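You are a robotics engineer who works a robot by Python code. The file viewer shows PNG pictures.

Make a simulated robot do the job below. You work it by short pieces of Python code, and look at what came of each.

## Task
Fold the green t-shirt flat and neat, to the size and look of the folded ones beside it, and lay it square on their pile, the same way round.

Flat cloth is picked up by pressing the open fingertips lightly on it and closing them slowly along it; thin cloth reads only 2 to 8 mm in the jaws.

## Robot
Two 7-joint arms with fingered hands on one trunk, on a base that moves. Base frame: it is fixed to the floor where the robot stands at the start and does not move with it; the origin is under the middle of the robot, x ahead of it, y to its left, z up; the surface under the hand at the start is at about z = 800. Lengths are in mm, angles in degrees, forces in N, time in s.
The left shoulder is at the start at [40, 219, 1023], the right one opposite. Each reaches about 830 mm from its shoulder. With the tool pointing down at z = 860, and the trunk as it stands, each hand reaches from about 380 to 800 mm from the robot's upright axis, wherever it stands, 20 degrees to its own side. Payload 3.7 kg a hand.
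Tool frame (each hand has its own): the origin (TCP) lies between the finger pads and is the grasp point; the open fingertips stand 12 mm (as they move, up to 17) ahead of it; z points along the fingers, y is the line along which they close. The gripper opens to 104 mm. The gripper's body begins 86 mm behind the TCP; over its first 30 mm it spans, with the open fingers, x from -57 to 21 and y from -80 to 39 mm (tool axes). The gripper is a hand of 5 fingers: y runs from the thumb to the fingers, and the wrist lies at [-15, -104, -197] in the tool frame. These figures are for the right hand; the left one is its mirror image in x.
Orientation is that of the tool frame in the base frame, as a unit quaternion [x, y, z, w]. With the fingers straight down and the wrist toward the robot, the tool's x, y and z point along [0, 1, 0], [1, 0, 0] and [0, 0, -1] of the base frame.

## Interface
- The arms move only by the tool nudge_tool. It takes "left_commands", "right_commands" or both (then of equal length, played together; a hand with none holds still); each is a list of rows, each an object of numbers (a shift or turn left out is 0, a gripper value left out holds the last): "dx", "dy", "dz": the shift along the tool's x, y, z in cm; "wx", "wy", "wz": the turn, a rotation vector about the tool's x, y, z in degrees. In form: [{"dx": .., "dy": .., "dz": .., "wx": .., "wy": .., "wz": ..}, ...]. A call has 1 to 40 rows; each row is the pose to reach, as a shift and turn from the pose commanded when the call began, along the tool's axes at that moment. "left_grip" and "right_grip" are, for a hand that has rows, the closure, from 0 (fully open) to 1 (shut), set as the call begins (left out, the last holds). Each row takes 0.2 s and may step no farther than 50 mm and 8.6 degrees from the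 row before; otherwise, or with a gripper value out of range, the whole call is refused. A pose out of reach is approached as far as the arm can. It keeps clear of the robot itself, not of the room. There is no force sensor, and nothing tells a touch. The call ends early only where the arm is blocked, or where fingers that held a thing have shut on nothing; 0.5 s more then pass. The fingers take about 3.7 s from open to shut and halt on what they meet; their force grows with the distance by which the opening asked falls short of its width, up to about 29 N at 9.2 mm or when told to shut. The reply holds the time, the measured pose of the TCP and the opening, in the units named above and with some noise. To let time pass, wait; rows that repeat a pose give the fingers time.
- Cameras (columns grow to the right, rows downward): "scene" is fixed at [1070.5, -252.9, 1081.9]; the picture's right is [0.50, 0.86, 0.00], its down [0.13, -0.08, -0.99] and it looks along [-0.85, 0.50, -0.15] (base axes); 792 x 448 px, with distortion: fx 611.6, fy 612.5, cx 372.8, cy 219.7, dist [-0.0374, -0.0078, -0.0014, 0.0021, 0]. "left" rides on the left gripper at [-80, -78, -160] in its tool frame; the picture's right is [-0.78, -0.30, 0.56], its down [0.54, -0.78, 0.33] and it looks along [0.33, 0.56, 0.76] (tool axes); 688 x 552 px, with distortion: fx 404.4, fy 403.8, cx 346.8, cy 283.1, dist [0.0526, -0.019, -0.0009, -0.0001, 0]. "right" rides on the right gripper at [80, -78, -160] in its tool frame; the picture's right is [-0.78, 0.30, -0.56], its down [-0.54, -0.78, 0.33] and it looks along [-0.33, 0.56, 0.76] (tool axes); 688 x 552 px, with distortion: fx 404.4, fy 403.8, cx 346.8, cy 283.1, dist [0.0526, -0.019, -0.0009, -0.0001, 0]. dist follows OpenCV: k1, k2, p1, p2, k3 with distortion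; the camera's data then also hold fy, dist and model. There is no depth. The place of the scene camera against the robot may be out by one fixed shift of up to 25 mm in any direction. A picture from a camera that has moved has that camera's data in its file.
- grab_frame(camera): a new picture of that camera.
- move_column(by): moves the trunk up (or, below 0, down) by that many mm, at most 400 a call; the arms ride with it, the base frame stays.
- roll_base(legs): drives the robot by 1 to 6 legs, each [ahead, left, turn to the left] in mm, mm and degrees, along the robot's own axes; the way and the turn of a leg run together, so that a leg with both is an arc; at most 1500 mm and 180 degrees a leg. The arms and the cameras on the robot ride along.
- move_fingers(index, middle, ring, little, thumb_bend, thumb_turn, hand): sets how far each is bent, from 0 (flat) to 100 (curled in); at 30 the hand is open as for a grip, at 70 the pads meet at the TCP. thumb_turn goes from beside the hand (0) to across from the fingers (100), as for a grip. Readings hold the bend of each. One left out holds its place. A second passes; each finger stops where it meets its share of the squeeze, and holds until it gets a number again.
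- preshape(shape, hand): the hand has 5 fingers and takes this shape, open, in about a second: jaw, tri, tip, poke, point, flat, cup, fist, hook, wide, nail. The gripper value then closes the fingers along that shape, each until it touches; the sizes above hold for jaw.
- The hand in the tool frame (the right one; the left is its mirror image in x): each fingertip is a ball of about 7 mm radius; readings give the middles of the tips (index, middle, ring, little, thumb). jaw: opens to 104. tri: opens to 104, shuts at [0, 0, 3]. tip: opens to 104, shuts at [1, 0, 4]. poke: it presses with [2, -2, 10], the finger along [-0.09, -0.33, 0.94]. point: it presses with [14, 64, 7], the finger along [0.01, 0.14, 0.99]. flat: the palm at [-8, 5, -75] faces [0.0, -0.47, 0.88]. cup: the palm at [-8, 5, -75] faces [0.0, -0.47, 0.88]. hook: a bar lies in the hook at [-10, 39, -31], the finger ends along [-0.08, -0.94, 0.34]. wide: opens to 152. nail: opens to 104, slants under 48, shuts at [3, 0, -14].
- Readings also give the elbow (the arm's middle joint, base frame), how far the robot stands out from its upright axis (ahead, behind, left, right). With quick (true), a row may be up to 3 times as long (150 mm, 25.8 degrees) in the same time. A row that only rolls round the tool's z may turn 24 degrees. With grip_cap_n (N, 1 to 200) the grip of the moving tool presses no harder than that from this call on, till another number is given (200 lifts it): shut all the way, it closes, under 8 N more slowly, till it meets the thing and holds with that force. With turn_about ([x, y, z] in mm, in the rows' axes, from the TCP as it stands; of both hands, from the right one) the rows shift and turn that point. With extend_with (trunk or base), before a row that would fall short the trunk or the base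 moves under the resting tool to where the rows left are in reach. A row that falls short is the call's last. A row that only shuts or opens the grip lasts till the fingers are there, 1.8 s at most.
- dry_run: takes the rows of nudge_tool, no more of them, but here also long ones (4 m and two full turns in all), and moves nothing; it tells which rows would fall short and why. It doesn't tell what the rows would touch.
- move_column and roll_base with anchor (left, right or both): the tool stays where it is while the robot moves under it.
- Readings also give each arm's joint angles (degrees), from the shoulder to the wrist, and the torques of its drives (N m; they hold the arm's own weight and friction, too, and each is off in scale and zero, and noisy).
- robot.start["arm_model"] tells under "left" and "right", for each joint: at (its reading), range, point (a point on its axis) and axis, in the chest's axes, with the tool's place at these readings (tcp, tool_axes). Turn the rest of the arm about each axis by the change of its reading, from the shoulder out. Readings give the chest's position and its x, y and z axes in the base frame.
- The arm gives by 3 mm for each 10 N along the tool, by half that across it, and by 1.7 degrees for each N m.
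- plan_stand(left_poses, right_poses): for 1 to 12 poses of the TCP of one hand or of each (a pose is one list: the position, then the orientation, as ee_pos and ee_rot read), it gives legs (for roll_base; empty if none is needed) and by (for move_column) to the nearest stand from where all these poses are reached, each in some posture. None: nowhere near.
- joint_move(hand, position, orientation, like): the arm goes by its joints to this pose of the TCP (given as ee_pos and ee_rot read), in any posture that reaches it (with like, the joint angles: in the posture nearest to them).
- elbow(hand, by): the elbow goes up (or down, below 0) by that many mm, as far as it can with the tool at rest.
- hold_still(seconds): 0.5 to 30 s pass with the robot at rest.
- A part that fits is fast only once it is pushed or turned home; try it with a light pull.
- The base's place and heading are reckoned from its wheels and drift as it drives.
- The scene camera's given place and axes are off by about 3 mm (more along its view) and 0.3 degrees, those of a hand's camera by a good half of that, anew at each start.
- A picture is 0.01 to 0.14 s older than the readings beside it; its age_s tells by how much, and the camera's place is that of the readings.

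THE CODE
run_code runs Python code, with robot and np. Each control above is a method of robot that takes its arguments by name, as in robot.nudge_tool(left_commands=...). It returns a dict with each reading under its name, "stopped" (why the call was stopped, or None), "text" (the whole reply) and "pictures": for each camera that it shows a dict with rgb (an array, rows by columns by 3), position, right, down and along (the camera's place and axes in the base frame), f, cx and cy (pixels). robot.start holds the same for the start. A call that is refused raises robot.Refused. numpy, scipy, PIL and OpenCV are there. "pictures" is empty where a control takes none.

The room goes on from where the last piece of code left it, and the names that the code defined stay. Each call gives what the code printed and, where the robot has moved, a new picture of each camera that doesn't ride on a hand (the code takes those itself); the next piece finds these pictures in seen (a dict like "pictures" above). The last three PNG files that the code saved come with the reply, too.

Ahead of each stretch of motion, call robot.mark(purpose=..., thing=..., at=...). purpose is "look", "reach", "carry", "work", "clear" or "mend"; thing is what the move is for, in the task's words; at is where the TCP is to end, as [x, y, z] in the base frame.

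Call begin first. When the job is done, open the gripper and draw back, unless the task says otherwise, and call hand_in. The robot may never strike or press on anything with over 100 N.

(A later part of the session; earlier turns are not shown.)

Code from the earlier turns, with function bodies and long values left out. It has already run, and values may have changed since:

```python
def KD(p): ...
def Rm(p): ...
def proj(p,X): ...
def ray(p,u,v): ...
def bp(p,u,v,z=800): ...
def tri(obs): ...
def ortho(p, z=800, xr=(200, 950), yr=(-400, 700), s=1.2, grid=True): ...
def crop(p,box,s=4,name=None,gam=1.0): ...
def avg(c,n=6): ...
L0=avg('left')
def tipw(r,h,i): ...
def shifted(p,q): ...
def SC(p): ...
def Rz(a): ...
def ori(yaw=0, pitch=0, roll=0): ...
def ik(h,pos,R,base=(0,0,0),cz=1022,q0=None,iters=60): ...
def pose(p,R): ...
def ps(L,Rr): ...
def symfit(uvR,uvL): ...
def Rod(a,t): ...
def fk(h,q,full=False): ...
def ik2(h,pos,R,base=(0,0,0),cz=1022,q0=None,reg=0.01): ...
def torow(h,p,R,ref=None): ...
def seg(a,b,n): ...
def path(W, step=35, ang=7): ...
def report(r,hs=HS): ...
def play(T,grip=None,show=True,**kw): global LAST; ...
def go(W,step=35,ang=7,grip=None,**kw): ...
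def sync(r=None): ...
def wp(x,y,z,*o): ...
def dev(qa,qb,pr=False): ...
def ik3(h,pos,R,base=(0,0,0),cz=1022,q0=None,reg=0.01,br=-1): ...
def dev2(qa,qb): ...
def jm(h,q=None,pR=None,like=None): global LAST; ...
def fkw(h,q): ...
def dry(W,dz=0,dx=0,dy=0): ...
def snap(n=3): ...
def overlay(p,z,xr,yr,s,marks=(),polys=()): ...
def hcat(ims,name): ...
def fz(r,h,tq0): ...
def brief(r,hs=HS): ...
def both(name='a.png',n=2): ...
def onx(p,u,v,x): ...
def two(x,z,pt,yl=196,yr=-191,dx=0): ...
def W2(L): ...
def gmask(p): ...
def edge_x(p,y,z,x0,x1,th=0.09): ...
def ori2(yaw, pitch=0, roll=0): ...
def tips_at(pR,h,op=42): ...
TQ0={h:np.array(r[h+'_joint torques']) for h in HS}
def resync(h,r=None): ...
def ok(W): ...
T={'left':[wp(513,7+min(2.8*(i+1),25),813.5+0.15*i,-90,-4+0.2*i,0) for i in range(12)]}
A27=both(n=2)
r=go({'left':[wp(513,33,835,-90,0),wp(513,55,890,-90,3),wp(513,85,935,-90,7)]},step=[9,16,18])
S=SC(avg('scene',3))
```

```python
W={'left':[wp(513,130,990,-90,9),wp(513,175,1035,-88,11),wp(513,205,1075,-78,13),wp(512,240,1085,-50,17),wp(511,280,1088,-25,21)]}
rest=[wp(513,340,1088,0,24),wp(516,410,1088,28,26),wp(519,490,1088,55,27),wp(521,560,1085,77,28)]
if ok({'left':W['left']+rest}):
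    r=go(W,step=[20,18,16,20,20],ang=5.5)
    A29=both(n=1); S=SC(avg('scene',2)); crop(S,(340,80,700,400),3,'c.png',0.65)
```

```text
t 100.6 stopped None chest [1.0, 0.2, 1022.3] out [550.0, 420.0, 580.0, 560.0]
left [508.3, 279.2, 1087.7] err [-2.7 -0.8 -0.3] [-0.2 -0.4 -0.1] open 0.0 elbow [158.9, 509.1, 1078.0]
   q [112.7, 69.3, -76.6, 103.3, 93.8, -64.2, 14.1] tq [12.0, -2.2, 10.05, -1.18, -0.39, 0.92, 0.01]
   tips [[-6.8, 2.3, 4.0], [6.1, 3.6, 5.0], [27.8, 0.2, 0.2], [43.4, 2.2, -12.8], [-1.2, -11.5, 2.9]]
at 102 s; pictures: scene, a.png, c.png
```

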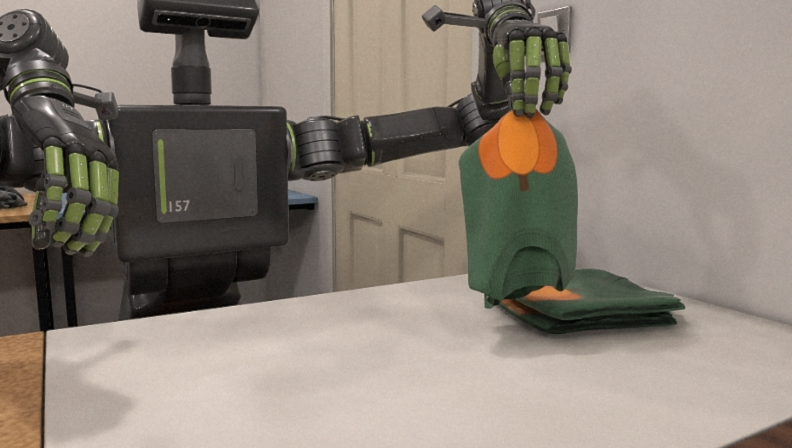

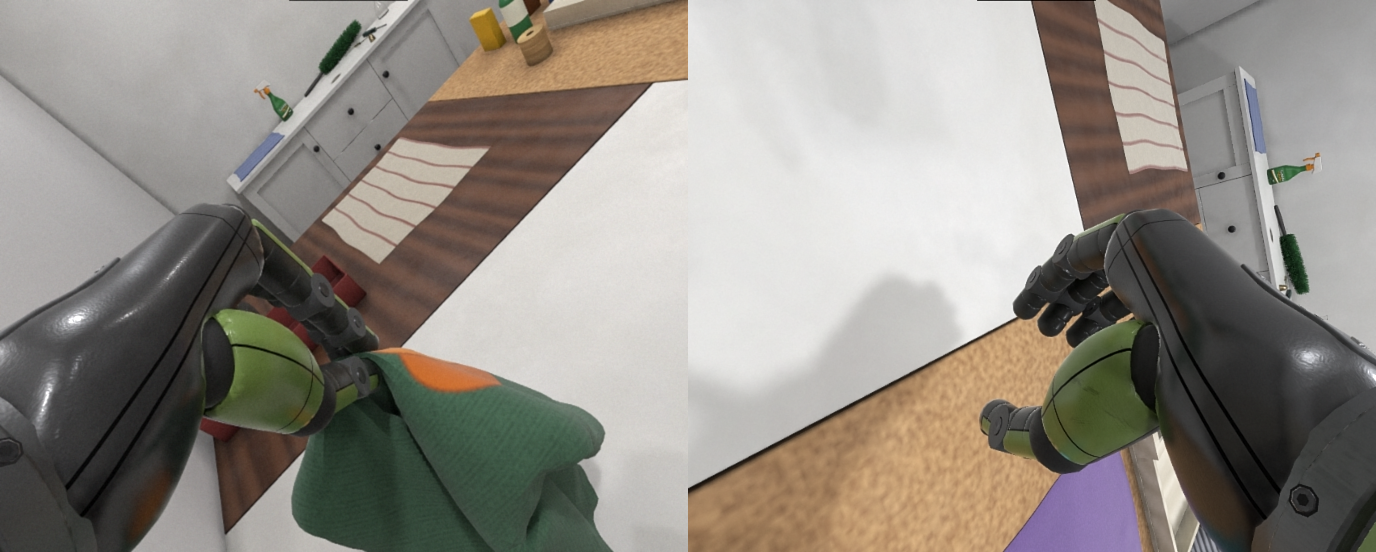

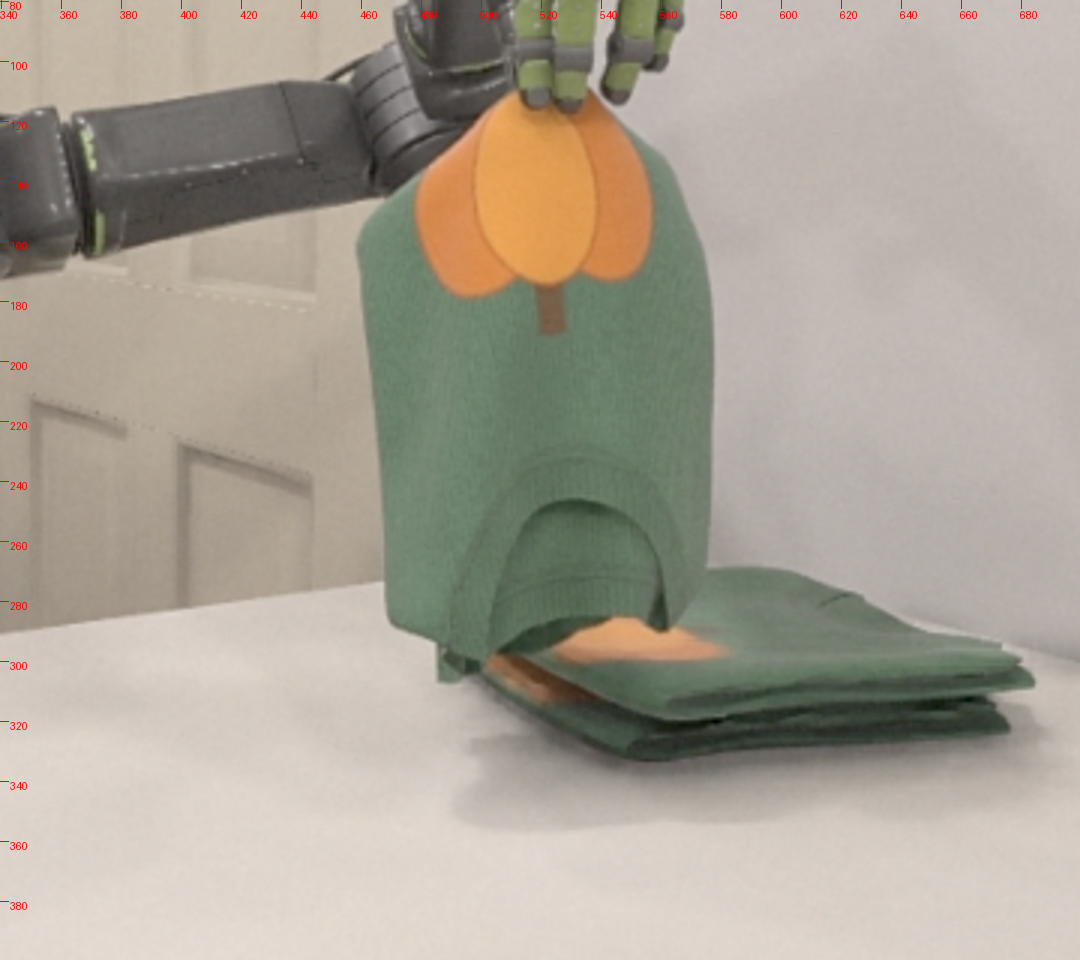

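```python
print(onx(S,487,307,480),onx(S,500,300,500),onx(S,560,290,520))
W={'left':[wp(513,335,1100,0,22),wp(516,405,1102,28,22),wp(519,485,1102,55,22),wp(521,555,1098,77,22)]}
if ok(W):
    r=go(W,step=18,ang=5)
    r=robot.hold_still(seconds=0.5); LAST=r
    A30=both(n=1); S=SC(avg('scene',2)); crop(S,(480,40,792,380),3,'c.png',0.65)
```

```text
[480. 260. 833.] [500. 264. 847.] [520. 350. 853.]
t 106.7 stopped None chest [1.4, 0.4, 1021.8] out [540.0, 420.0, 590.0, 560.0]
left [518.2, 554.5, 1097.7] err [-2.8 -0.5 -0.3] [-0.2 -0.2  0.2] open 0.0 elbow [210.1, 470.0, 1119.1]
   q [120.0, 55.7, -94.0, 75.2, 37.8, -109.2, 72.8] tq [16.0, -2.85, 8.51, -0.54, -1.02, 0.3, 0.03]
   tips [[-6.8, 2.3, 4.0], [6.1, 3.6, 5.0], [27.8, 0.2, 0.2], [43.4, 2.2, -12.8], [-1.2, -11.5, 2.9]]
at 108 s; pictures: scene, a.png, c.png
```

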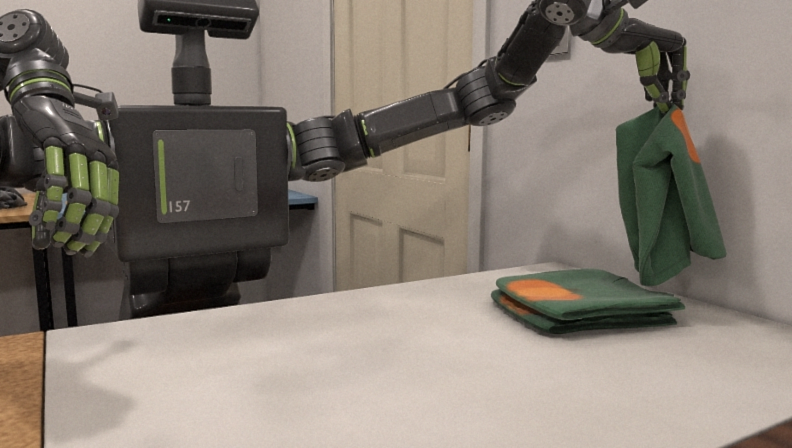

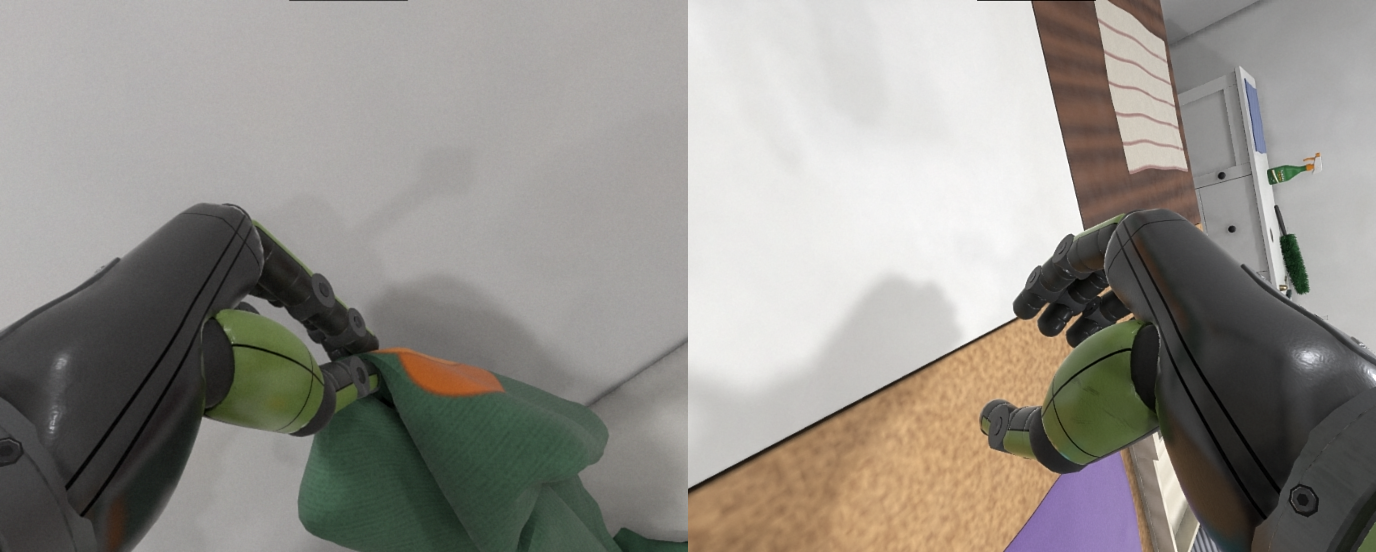

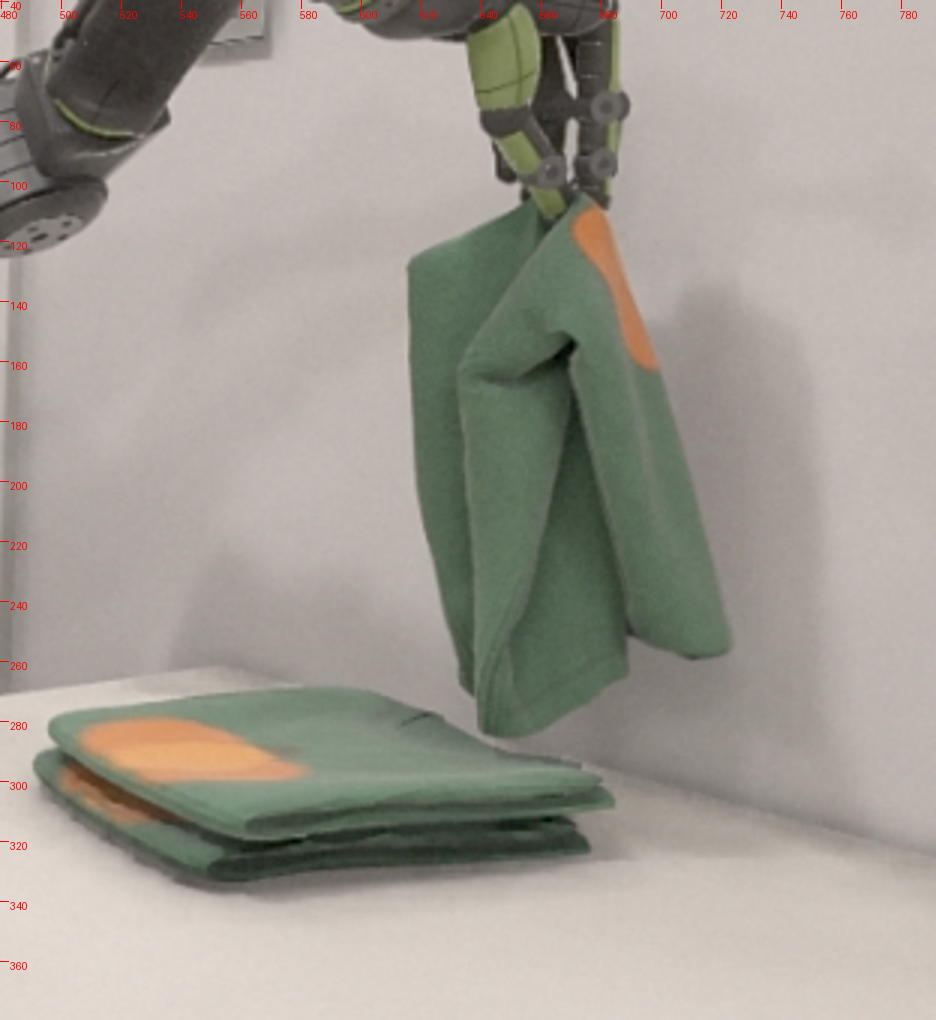

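```python
for n,uv,xs in [('hem far corner',(641,285),(560,580,600)),('hem mid',(686,264),(500,520)),('hem near',(633,268),(430,450,470)),('collar tip',(722,256),(560,580)),('collar far corner',(688,250),(580,600)),('fold far',(668,155),(570,590)),('fold far hem side',(632,163),(560,580)),('fold near',(615,128),(440,460))]:
    print(n,[onx(S,*uv,x) for x in xs])
print('fold far',tri([(S,668,152),(A30['left'],607,435)]),'\nfold near',tri([(S,615,128),(A30['left'],300,500)]))
print('table edge/wall',bp(A30['left'],590,404,800).round(),bp(A30['left'],686,339,800).round())
print(proj(S,tipw(LAST,'left',4)),tipw(LAST,'left',4))
crop(A30['left'],(280,300,688,552),3.4,'a.png',0.7)
ortho(L0,800,(450,800),(500,750),3).save('b.png')
```

```text
hem far corner [array([560., 463., 853.]), array([580., 435., 862.]), array([600., 407., 871.])]
hem mid [array([500., 657., 846.]), array([520., 625., 854.])]
hem near [array([430., 619., 829.]), array([450., 592., 837.]), array([470., 565., 844.])]
collar tip [array([560., 652., 872.]), array([580., 616., 880.])]
collar far corner [array([580., 531., 898.]), array([600., 499., 906.])]
fold far [array([ 570.,  483., 1029.]), array([ 590.,  454., 1031.])]
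fold far hem side [array([ 560.,  425., 1020.]), array([ 580.,  398., 1023.])]
fold near [array([ 440.,  537., 1061.]), array([ 460.,  512., 1062.])]
fold far (array([ 573.71486388,  490.32043397, 1035.51450153]), [array([ 6.2, -1.7]), array([-2.2, 20.4])]) 
fold near (array([ 442.20656242,  539.99420916, 1060.97889181]), [array([2.3, 0.2]), array([-3.5,  6.7])])
table edge/wall [607. 639. 800.] [709. 637. 800.]
[664.7646933  108.23264292] [ 517.17259005  544.86954865 1090.73621385]
at 108 s; pictures: a.png, b.png
```

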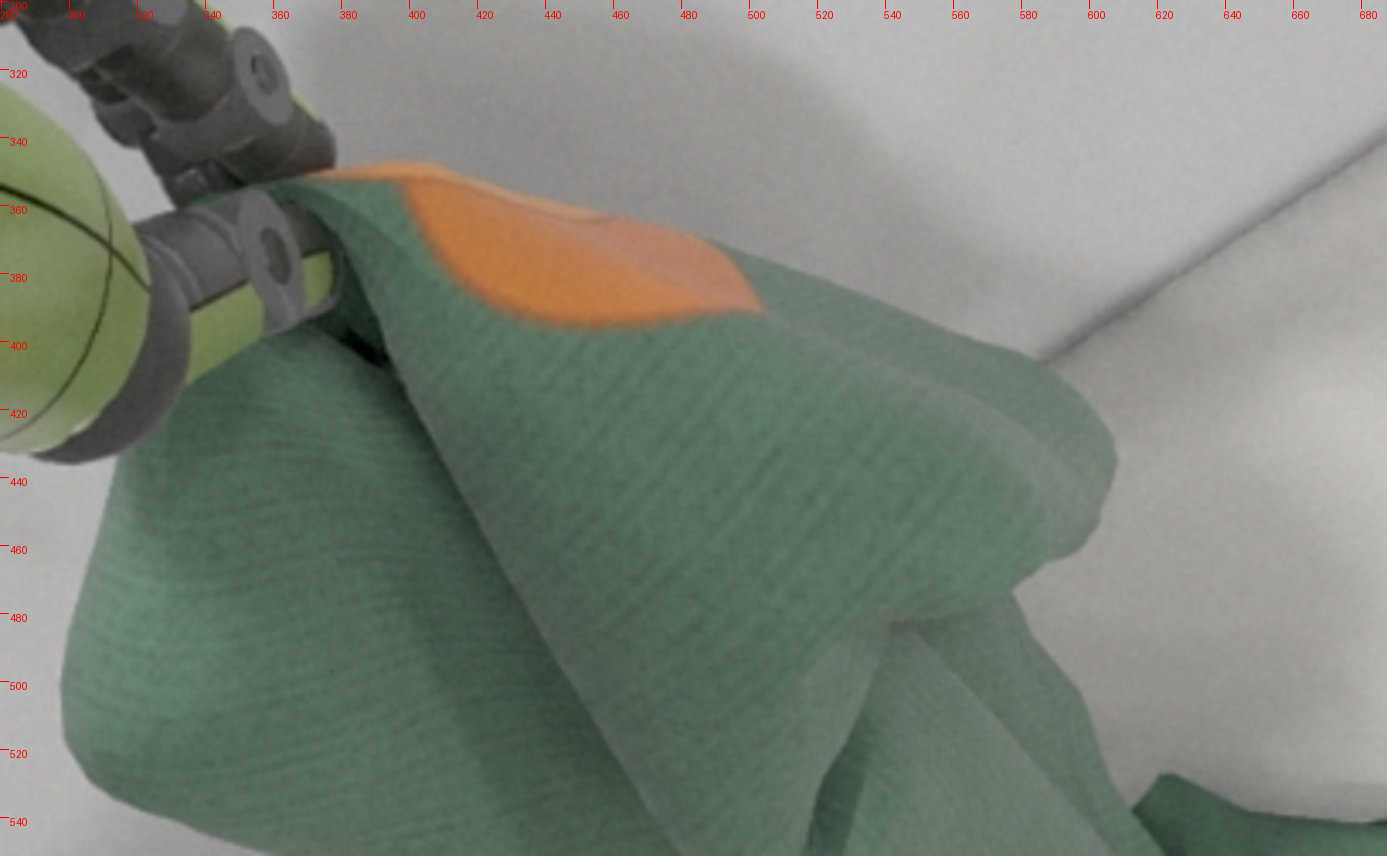

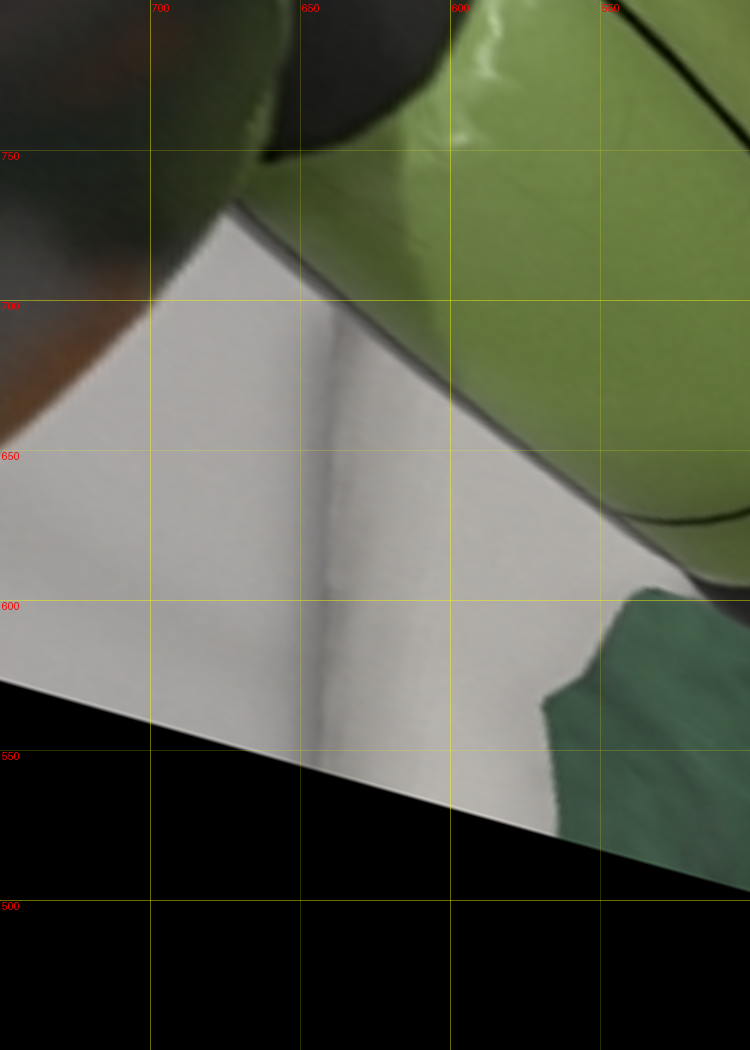

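```python
W={'left':[wp(590,556,1094,77,22),wp(598,556,1082,77,22),wp(596,556,1066,77,22)]}
rest=[wp(555,556,1064,77,22),wp(522,550,1052,77,23),wp(512,510,1025,77,24),wp(495,440,955,77,28),wp(478,370,890,77,33),wp(471,345,868,77,36)]
if ok({'left':W['left']+rest}):
    r=go(W,step=[16,10,9])
    A31=both(n=1); S=SC(avg('scene',3)); crop(S,(520,100,792,380),4,'c.png',0.65)
```

```text
t 111.4 stopped None chest [1.3, 0.6, 1021.9] out [620.0, 420.0, 590.0, 560.0]
left [592.8, 555.8, 1066.2] err [-3.2 -0.2  0.2] [-0.1 -0.2  0.2] open 0.0 elbow [263.0, 425.9, 1116.1]
   q [113.3, 44.1, -95.5, 54.7, 37.7, -97.8, 73.5] tq [18.32, -1.98, 7.74, -0.54, -1.0, 0.28, 0.03]
   tips [[-6.8, 2.3, 4.0], [6.1, 3.6, 5.0], [27.8, 0.2, 0.2], [43.4, 2.2, -12.8], [-1.2, -11.5, 2.9]]
at 113 s; pictures: scene, a.png, c.png
```

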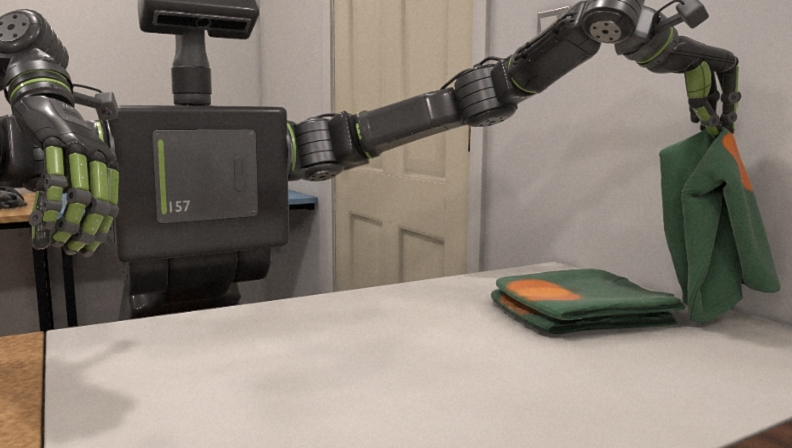

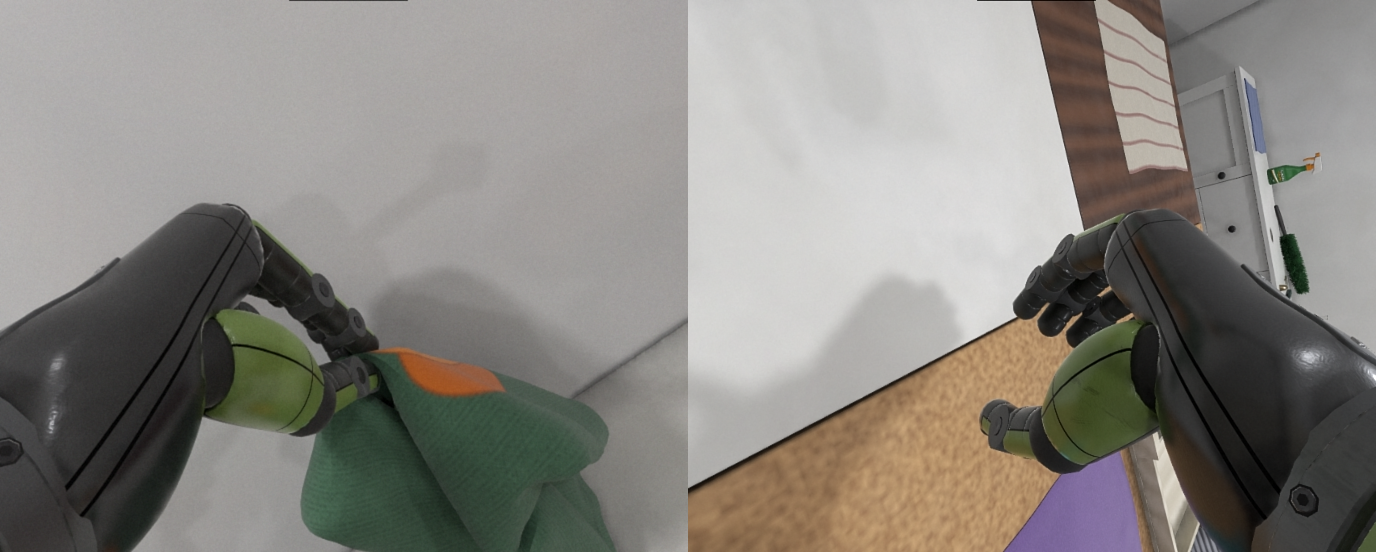

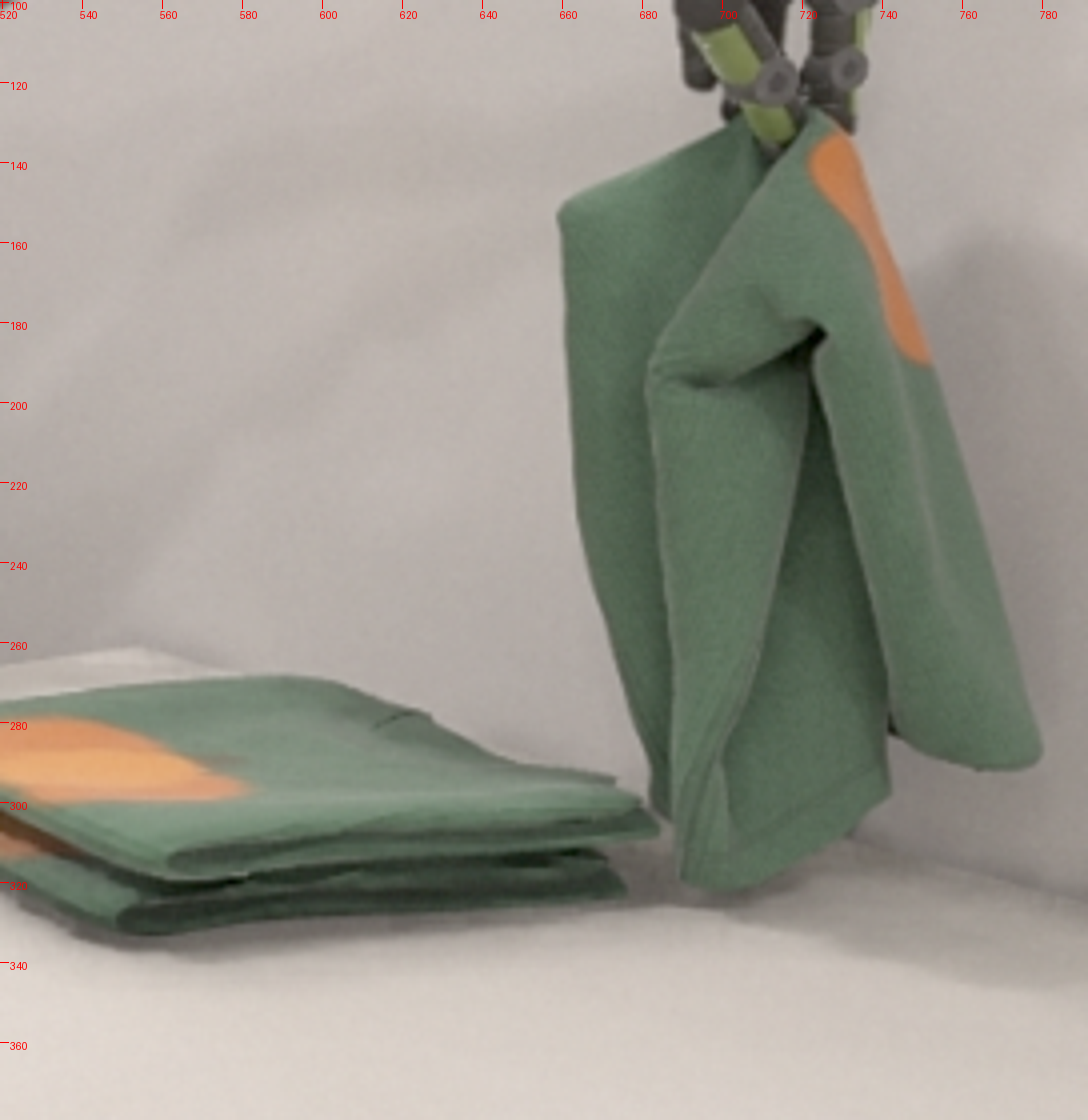

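```python
dT=np.array([592.8-518.2,555.8-554.5,1066.2-1097.7])
Sv=dict(S); Sv['position']=S['position']+dT
for n,a,b in [('thumb',(663,113),(714,139)),('hem far',(640.5,283),(690,319)),('hem edge',(686,264),(742,298)),('fold far',(670,153),(725.5,183)),('far edge top',(633,165),(682,194)),('fold near',(615,128),(659,153)),('collar',(722.5,254),(779.5,288))]:
    X,res=tri([(Sv,*a),(S,*b)]); print(n,X.round(),res)
print('shadow',bp(S,700,325,800).round())
crop(S,(650,250,792,360),9,'a.png',0.55)
```

```text
thumb [ 618.  505. 1052.] [array([-0.2,  0.2]), array([ 0.2, -0.3])]
hem far [628. 472. 823.] [array([ 0.4, -0.5]), array([-0.4,  0.5])]
hem edge [675. 500. 857.] [array([ 1.1, -1.5]), array([-1.2,  1.6])]
fold far [ 662.  464. 1002.] [array([ 0.1, -0.2]), array([-0.1,  0.2])]
far edge top [604. 469. 982.] [array([ 0., -0.]), array([-0.,  0.])]
fold near [ 543.  502. 1030.] [array([-0.2,  0.2]), array([ 0.2, -0.2])]
collar [695. 549. 868.] [array([ 0.7, -0.9]), array([-0.8,  1. ])]
shadow [610. 527. 800.]
at 113 s; pictures: a.png
```

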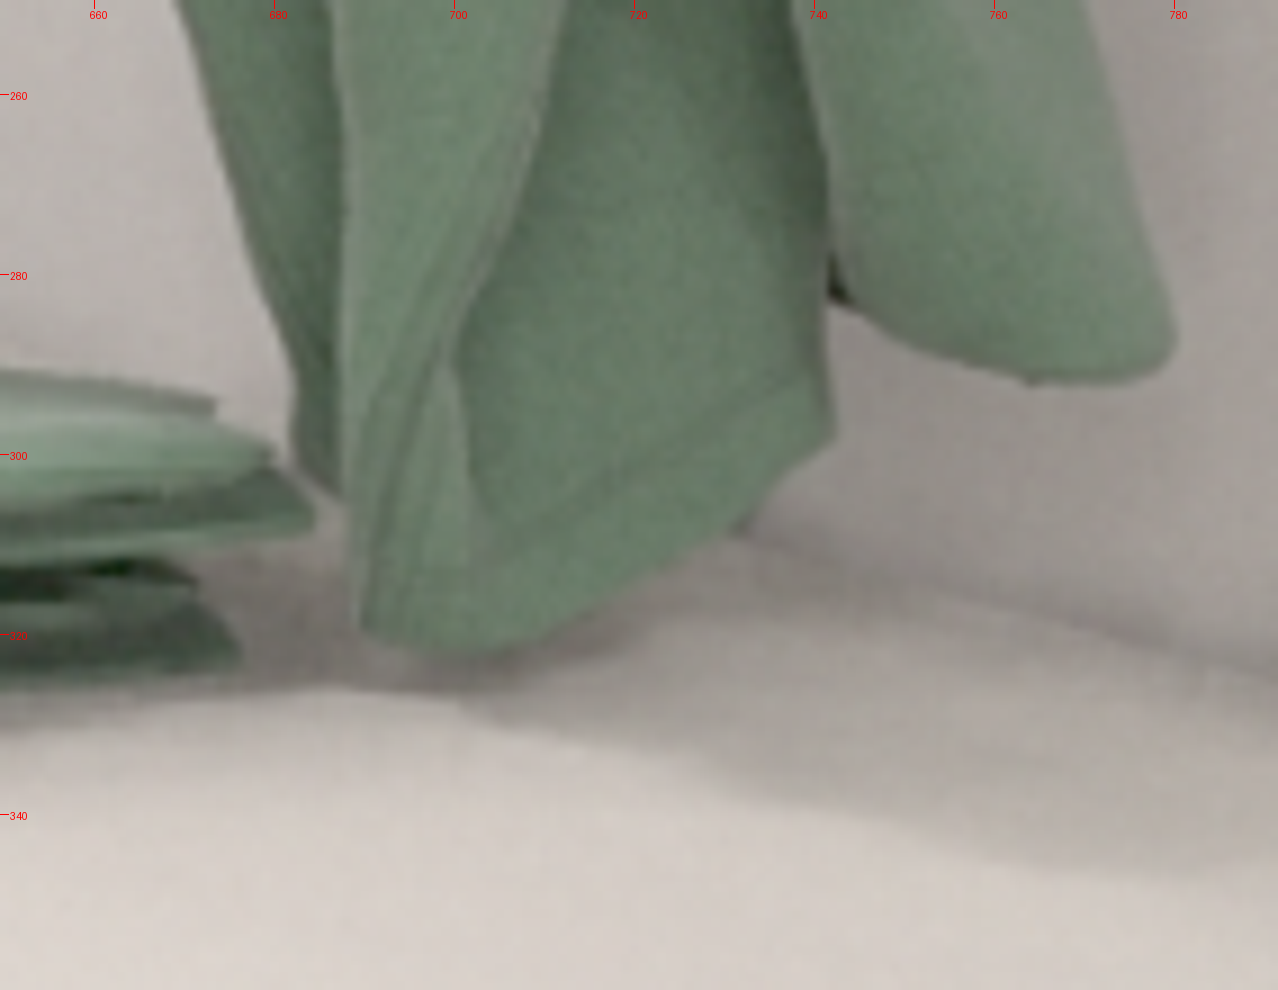

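```python
W={'left':[wp(594,540,1066,77,22),wp(560,538,1064,77,22),wp(530,542,1058,77,22)]}
if ok(W):
    r=go(W,step=10)
    A32=both(n=1); S=SC(avg('scene',3)); crop(S,(520,100,792,380),4,'c.png',0.65)
```

```text
t 115.1 stopped None chest [1.0, 0.7, 1021.9] out [550.0, 420.0, 570.0, 560.0]
left [527.6, 541.6, 1057.4] err [-2.4 -0.4 -0.6] [-0.1 -0.2  0.2] open 0.0 elbow [214.9, 472.9, 1100.9]
   q [114.5, 56.5, -93.0, 79.3, 37.4, -109.3, 78.5] tq [15.29, -2.02, 9.03, -0.2, -0.97, 0.2, 0.01]
   tips [[-6.8, 2.3, 4.0], [6.1, 3.6, 5.0], [27.8, 0.2, 0.2], [43.4, 2.2, -12.8], [-1.2, -11.5, 2.9]]
at 116 s; pictures: scene, a.png, c.png
```

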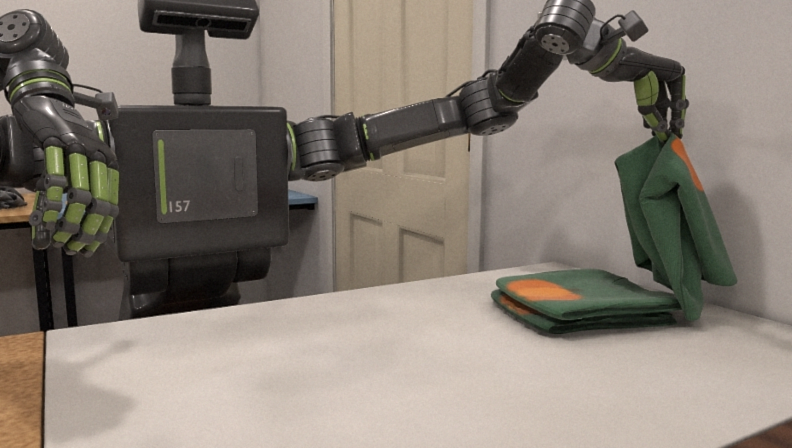

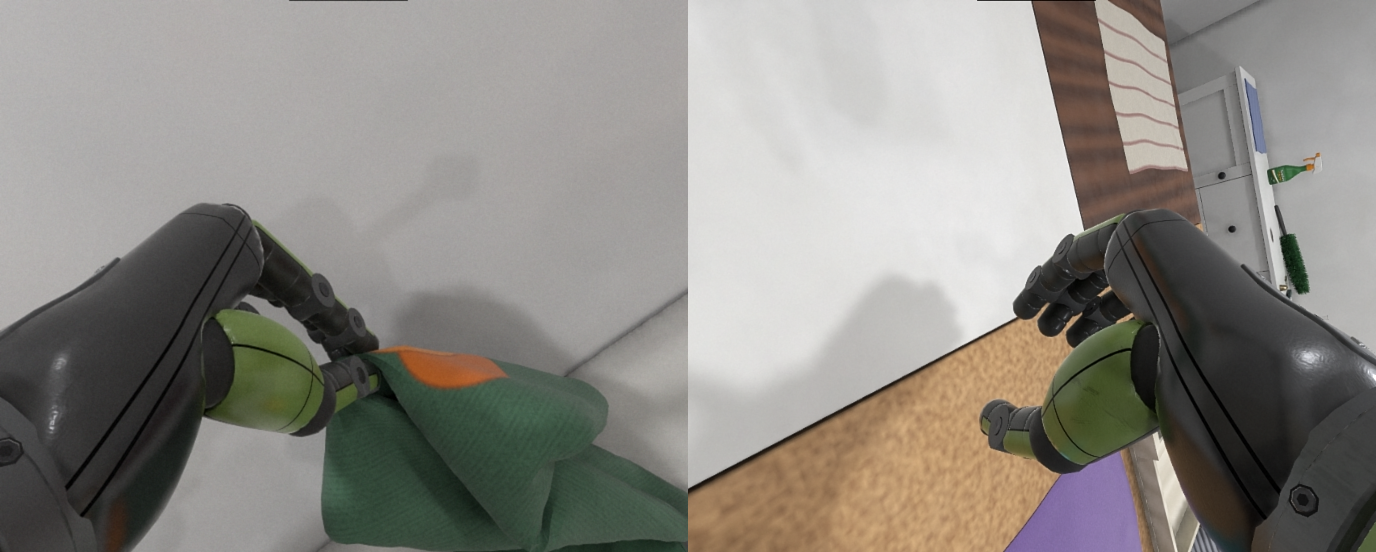

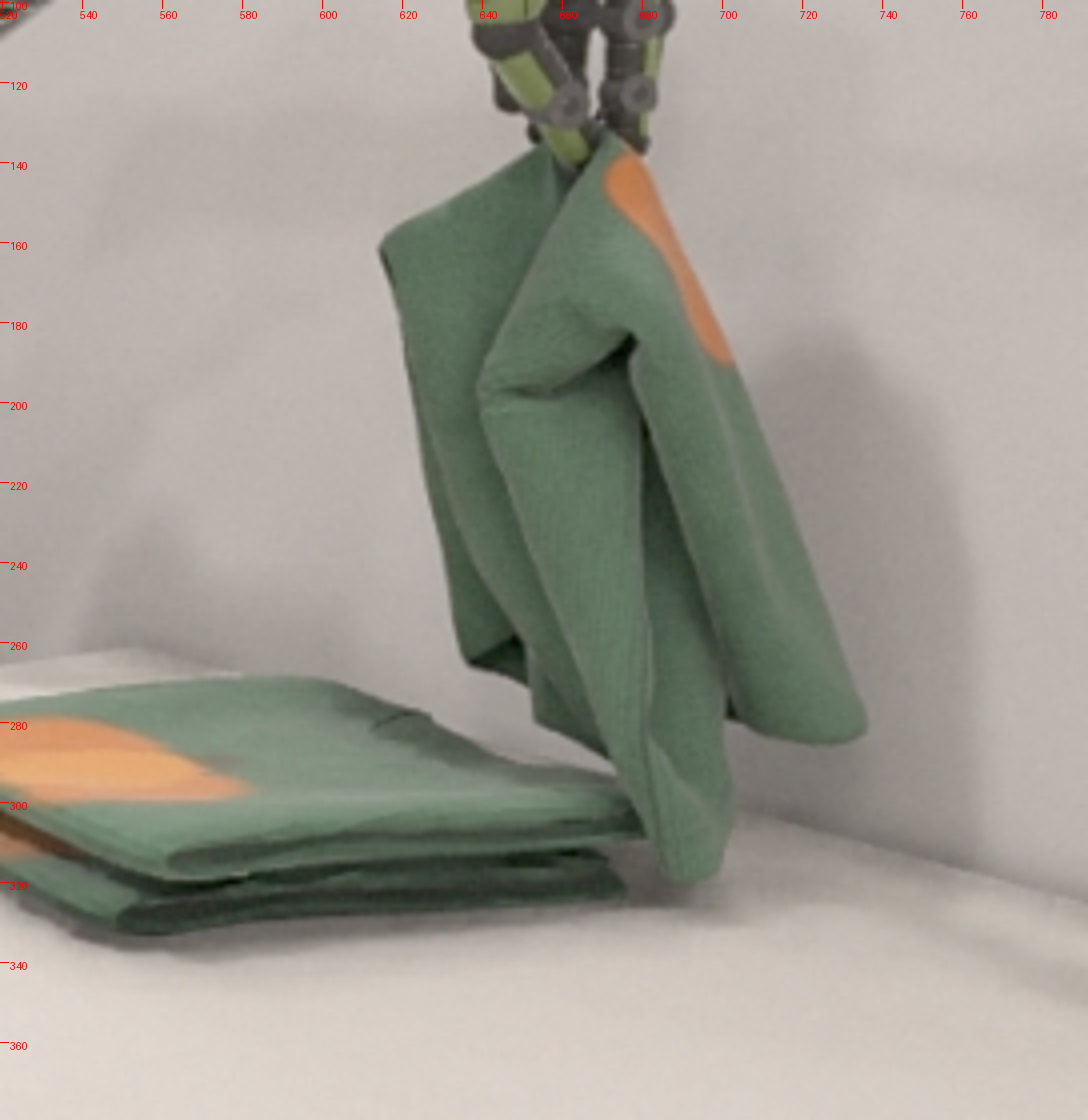

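```python
AX=np.array([0.215,0.977]); O=np.array([467.,333.])
def pw(s,z,pt,u=0,yaw=77,roll=0):
    p=O+s*AX+u*np.array([AX[1],-AX[0]]); return wp(p[0],p[1],z,yaw,pt,roll)
W={'left':[pw(206,1036,23,5),pw(170,1016,24,1),pw(130,986,26)]}
rest=[pw(90,952,28),pw(55,915,31),pw(25,885,34),pw(8,865,36)]
if ok({'left':W['left']+rest}):
    r=go(W,step=11)
    A33=both(n=1); S=SC(avg('scene',3)); crop(S,(480,120,760,370),4.4,'c.png',0.65)
```

```text
t 119.1 stopped None chest [0.9, 0.3, 1021.4] out [520.0, 420.0, 550.0, 560.0]
left [493.2, 459.2, 985.5] err [-1.8 -0.8 -0.5] [-0.2 -0.3 -0. ] open 0.0 elbow [206.9, 471.0, 1120.9]
   q [123.2, 55.6, -116.1, 102.5, 49.1, -115.0, 106.3] tq [13.6, -2.5, 9.64, -1.95, -0.89, -0.15, -0.1]
   tips [[-6.8, 2.3, 4.0], [6.1, 3.6, 5.0], [27.8, 0.2, 0.2], [43.4, 2.2, -12.8], [-1.2, -11.5, 2.9]]
at 119 s; pictures: scene, a.png, c.png
```

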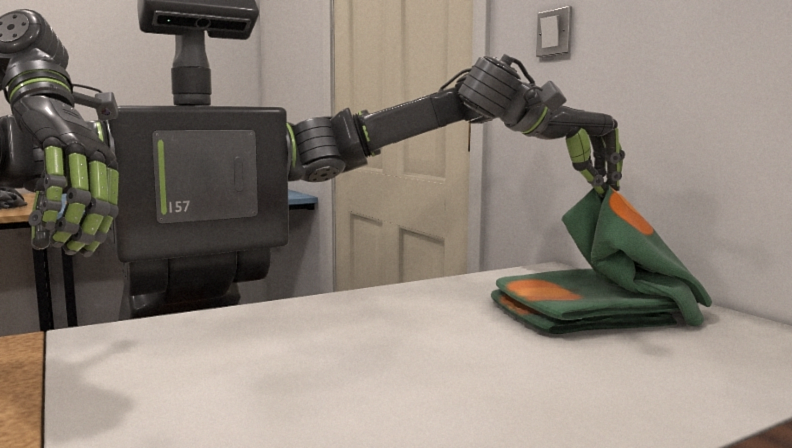

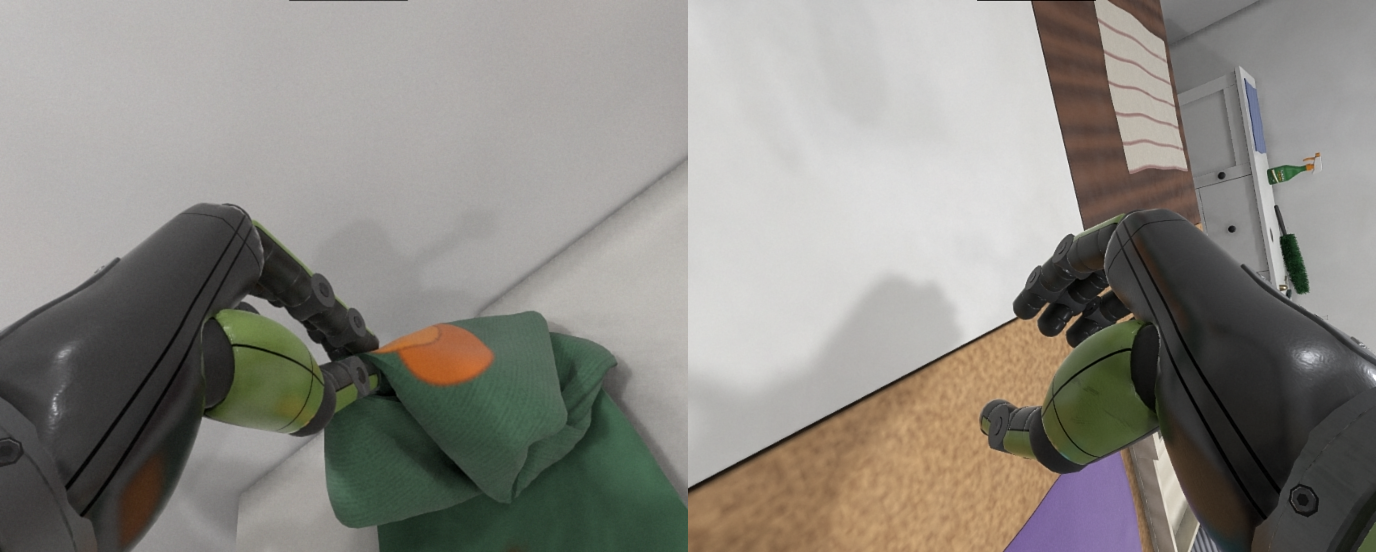

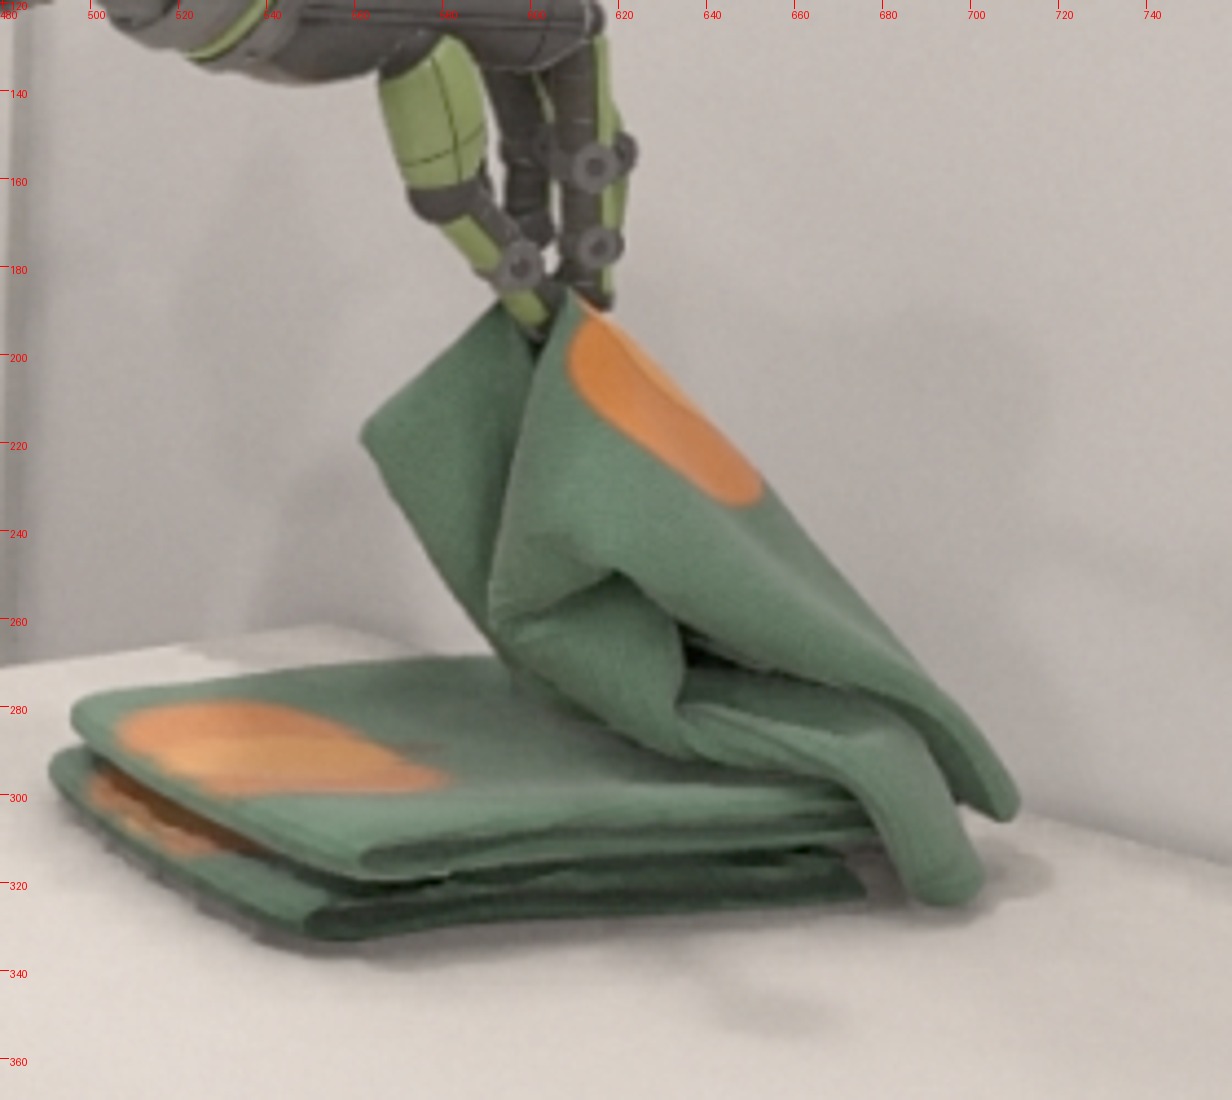

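```python
W={'left':[pw(85,958,28,-8),pw(40,922,30,-14)]}
rest=[pw(15,890,33,-8),pw(0,868,35)]
if ok({'left':W['left']+rest}):
    r=go(W,step=11)
    A34=both(n=1); S=SC(avg('scene',3)); crop(S,(470,150,750,370),4.6,'c.png',0.65)
```

```text
t 121.8 stopped None chest [1.1, -0.1, 1023.1] out [480.0, 420.0, 490.0, 560.0]
left [460.2, 374.7, 921.9] err [-1.7 -0.4 -0.1] [-0.2  0.   0.2] open 0.0 elbow [249.0, 413.0, 1163.9]
   q [127.0, 40.2, -133.6, 114.6, 65.2, -115.2, 136.6] tq [14.96, -1.16, 7.98, -1.92, -0.67, -0.48, -0.06]
   tips [[-6.8, 2.3, 4.0], [6.1, 3.6, 5.0], [27.8, 0.2, 0.2], [43.4, 2.2, -12.8], [-1.2, -11.5, 2.9]]
at 122 s; pictures: scene, a.png, c.png
```

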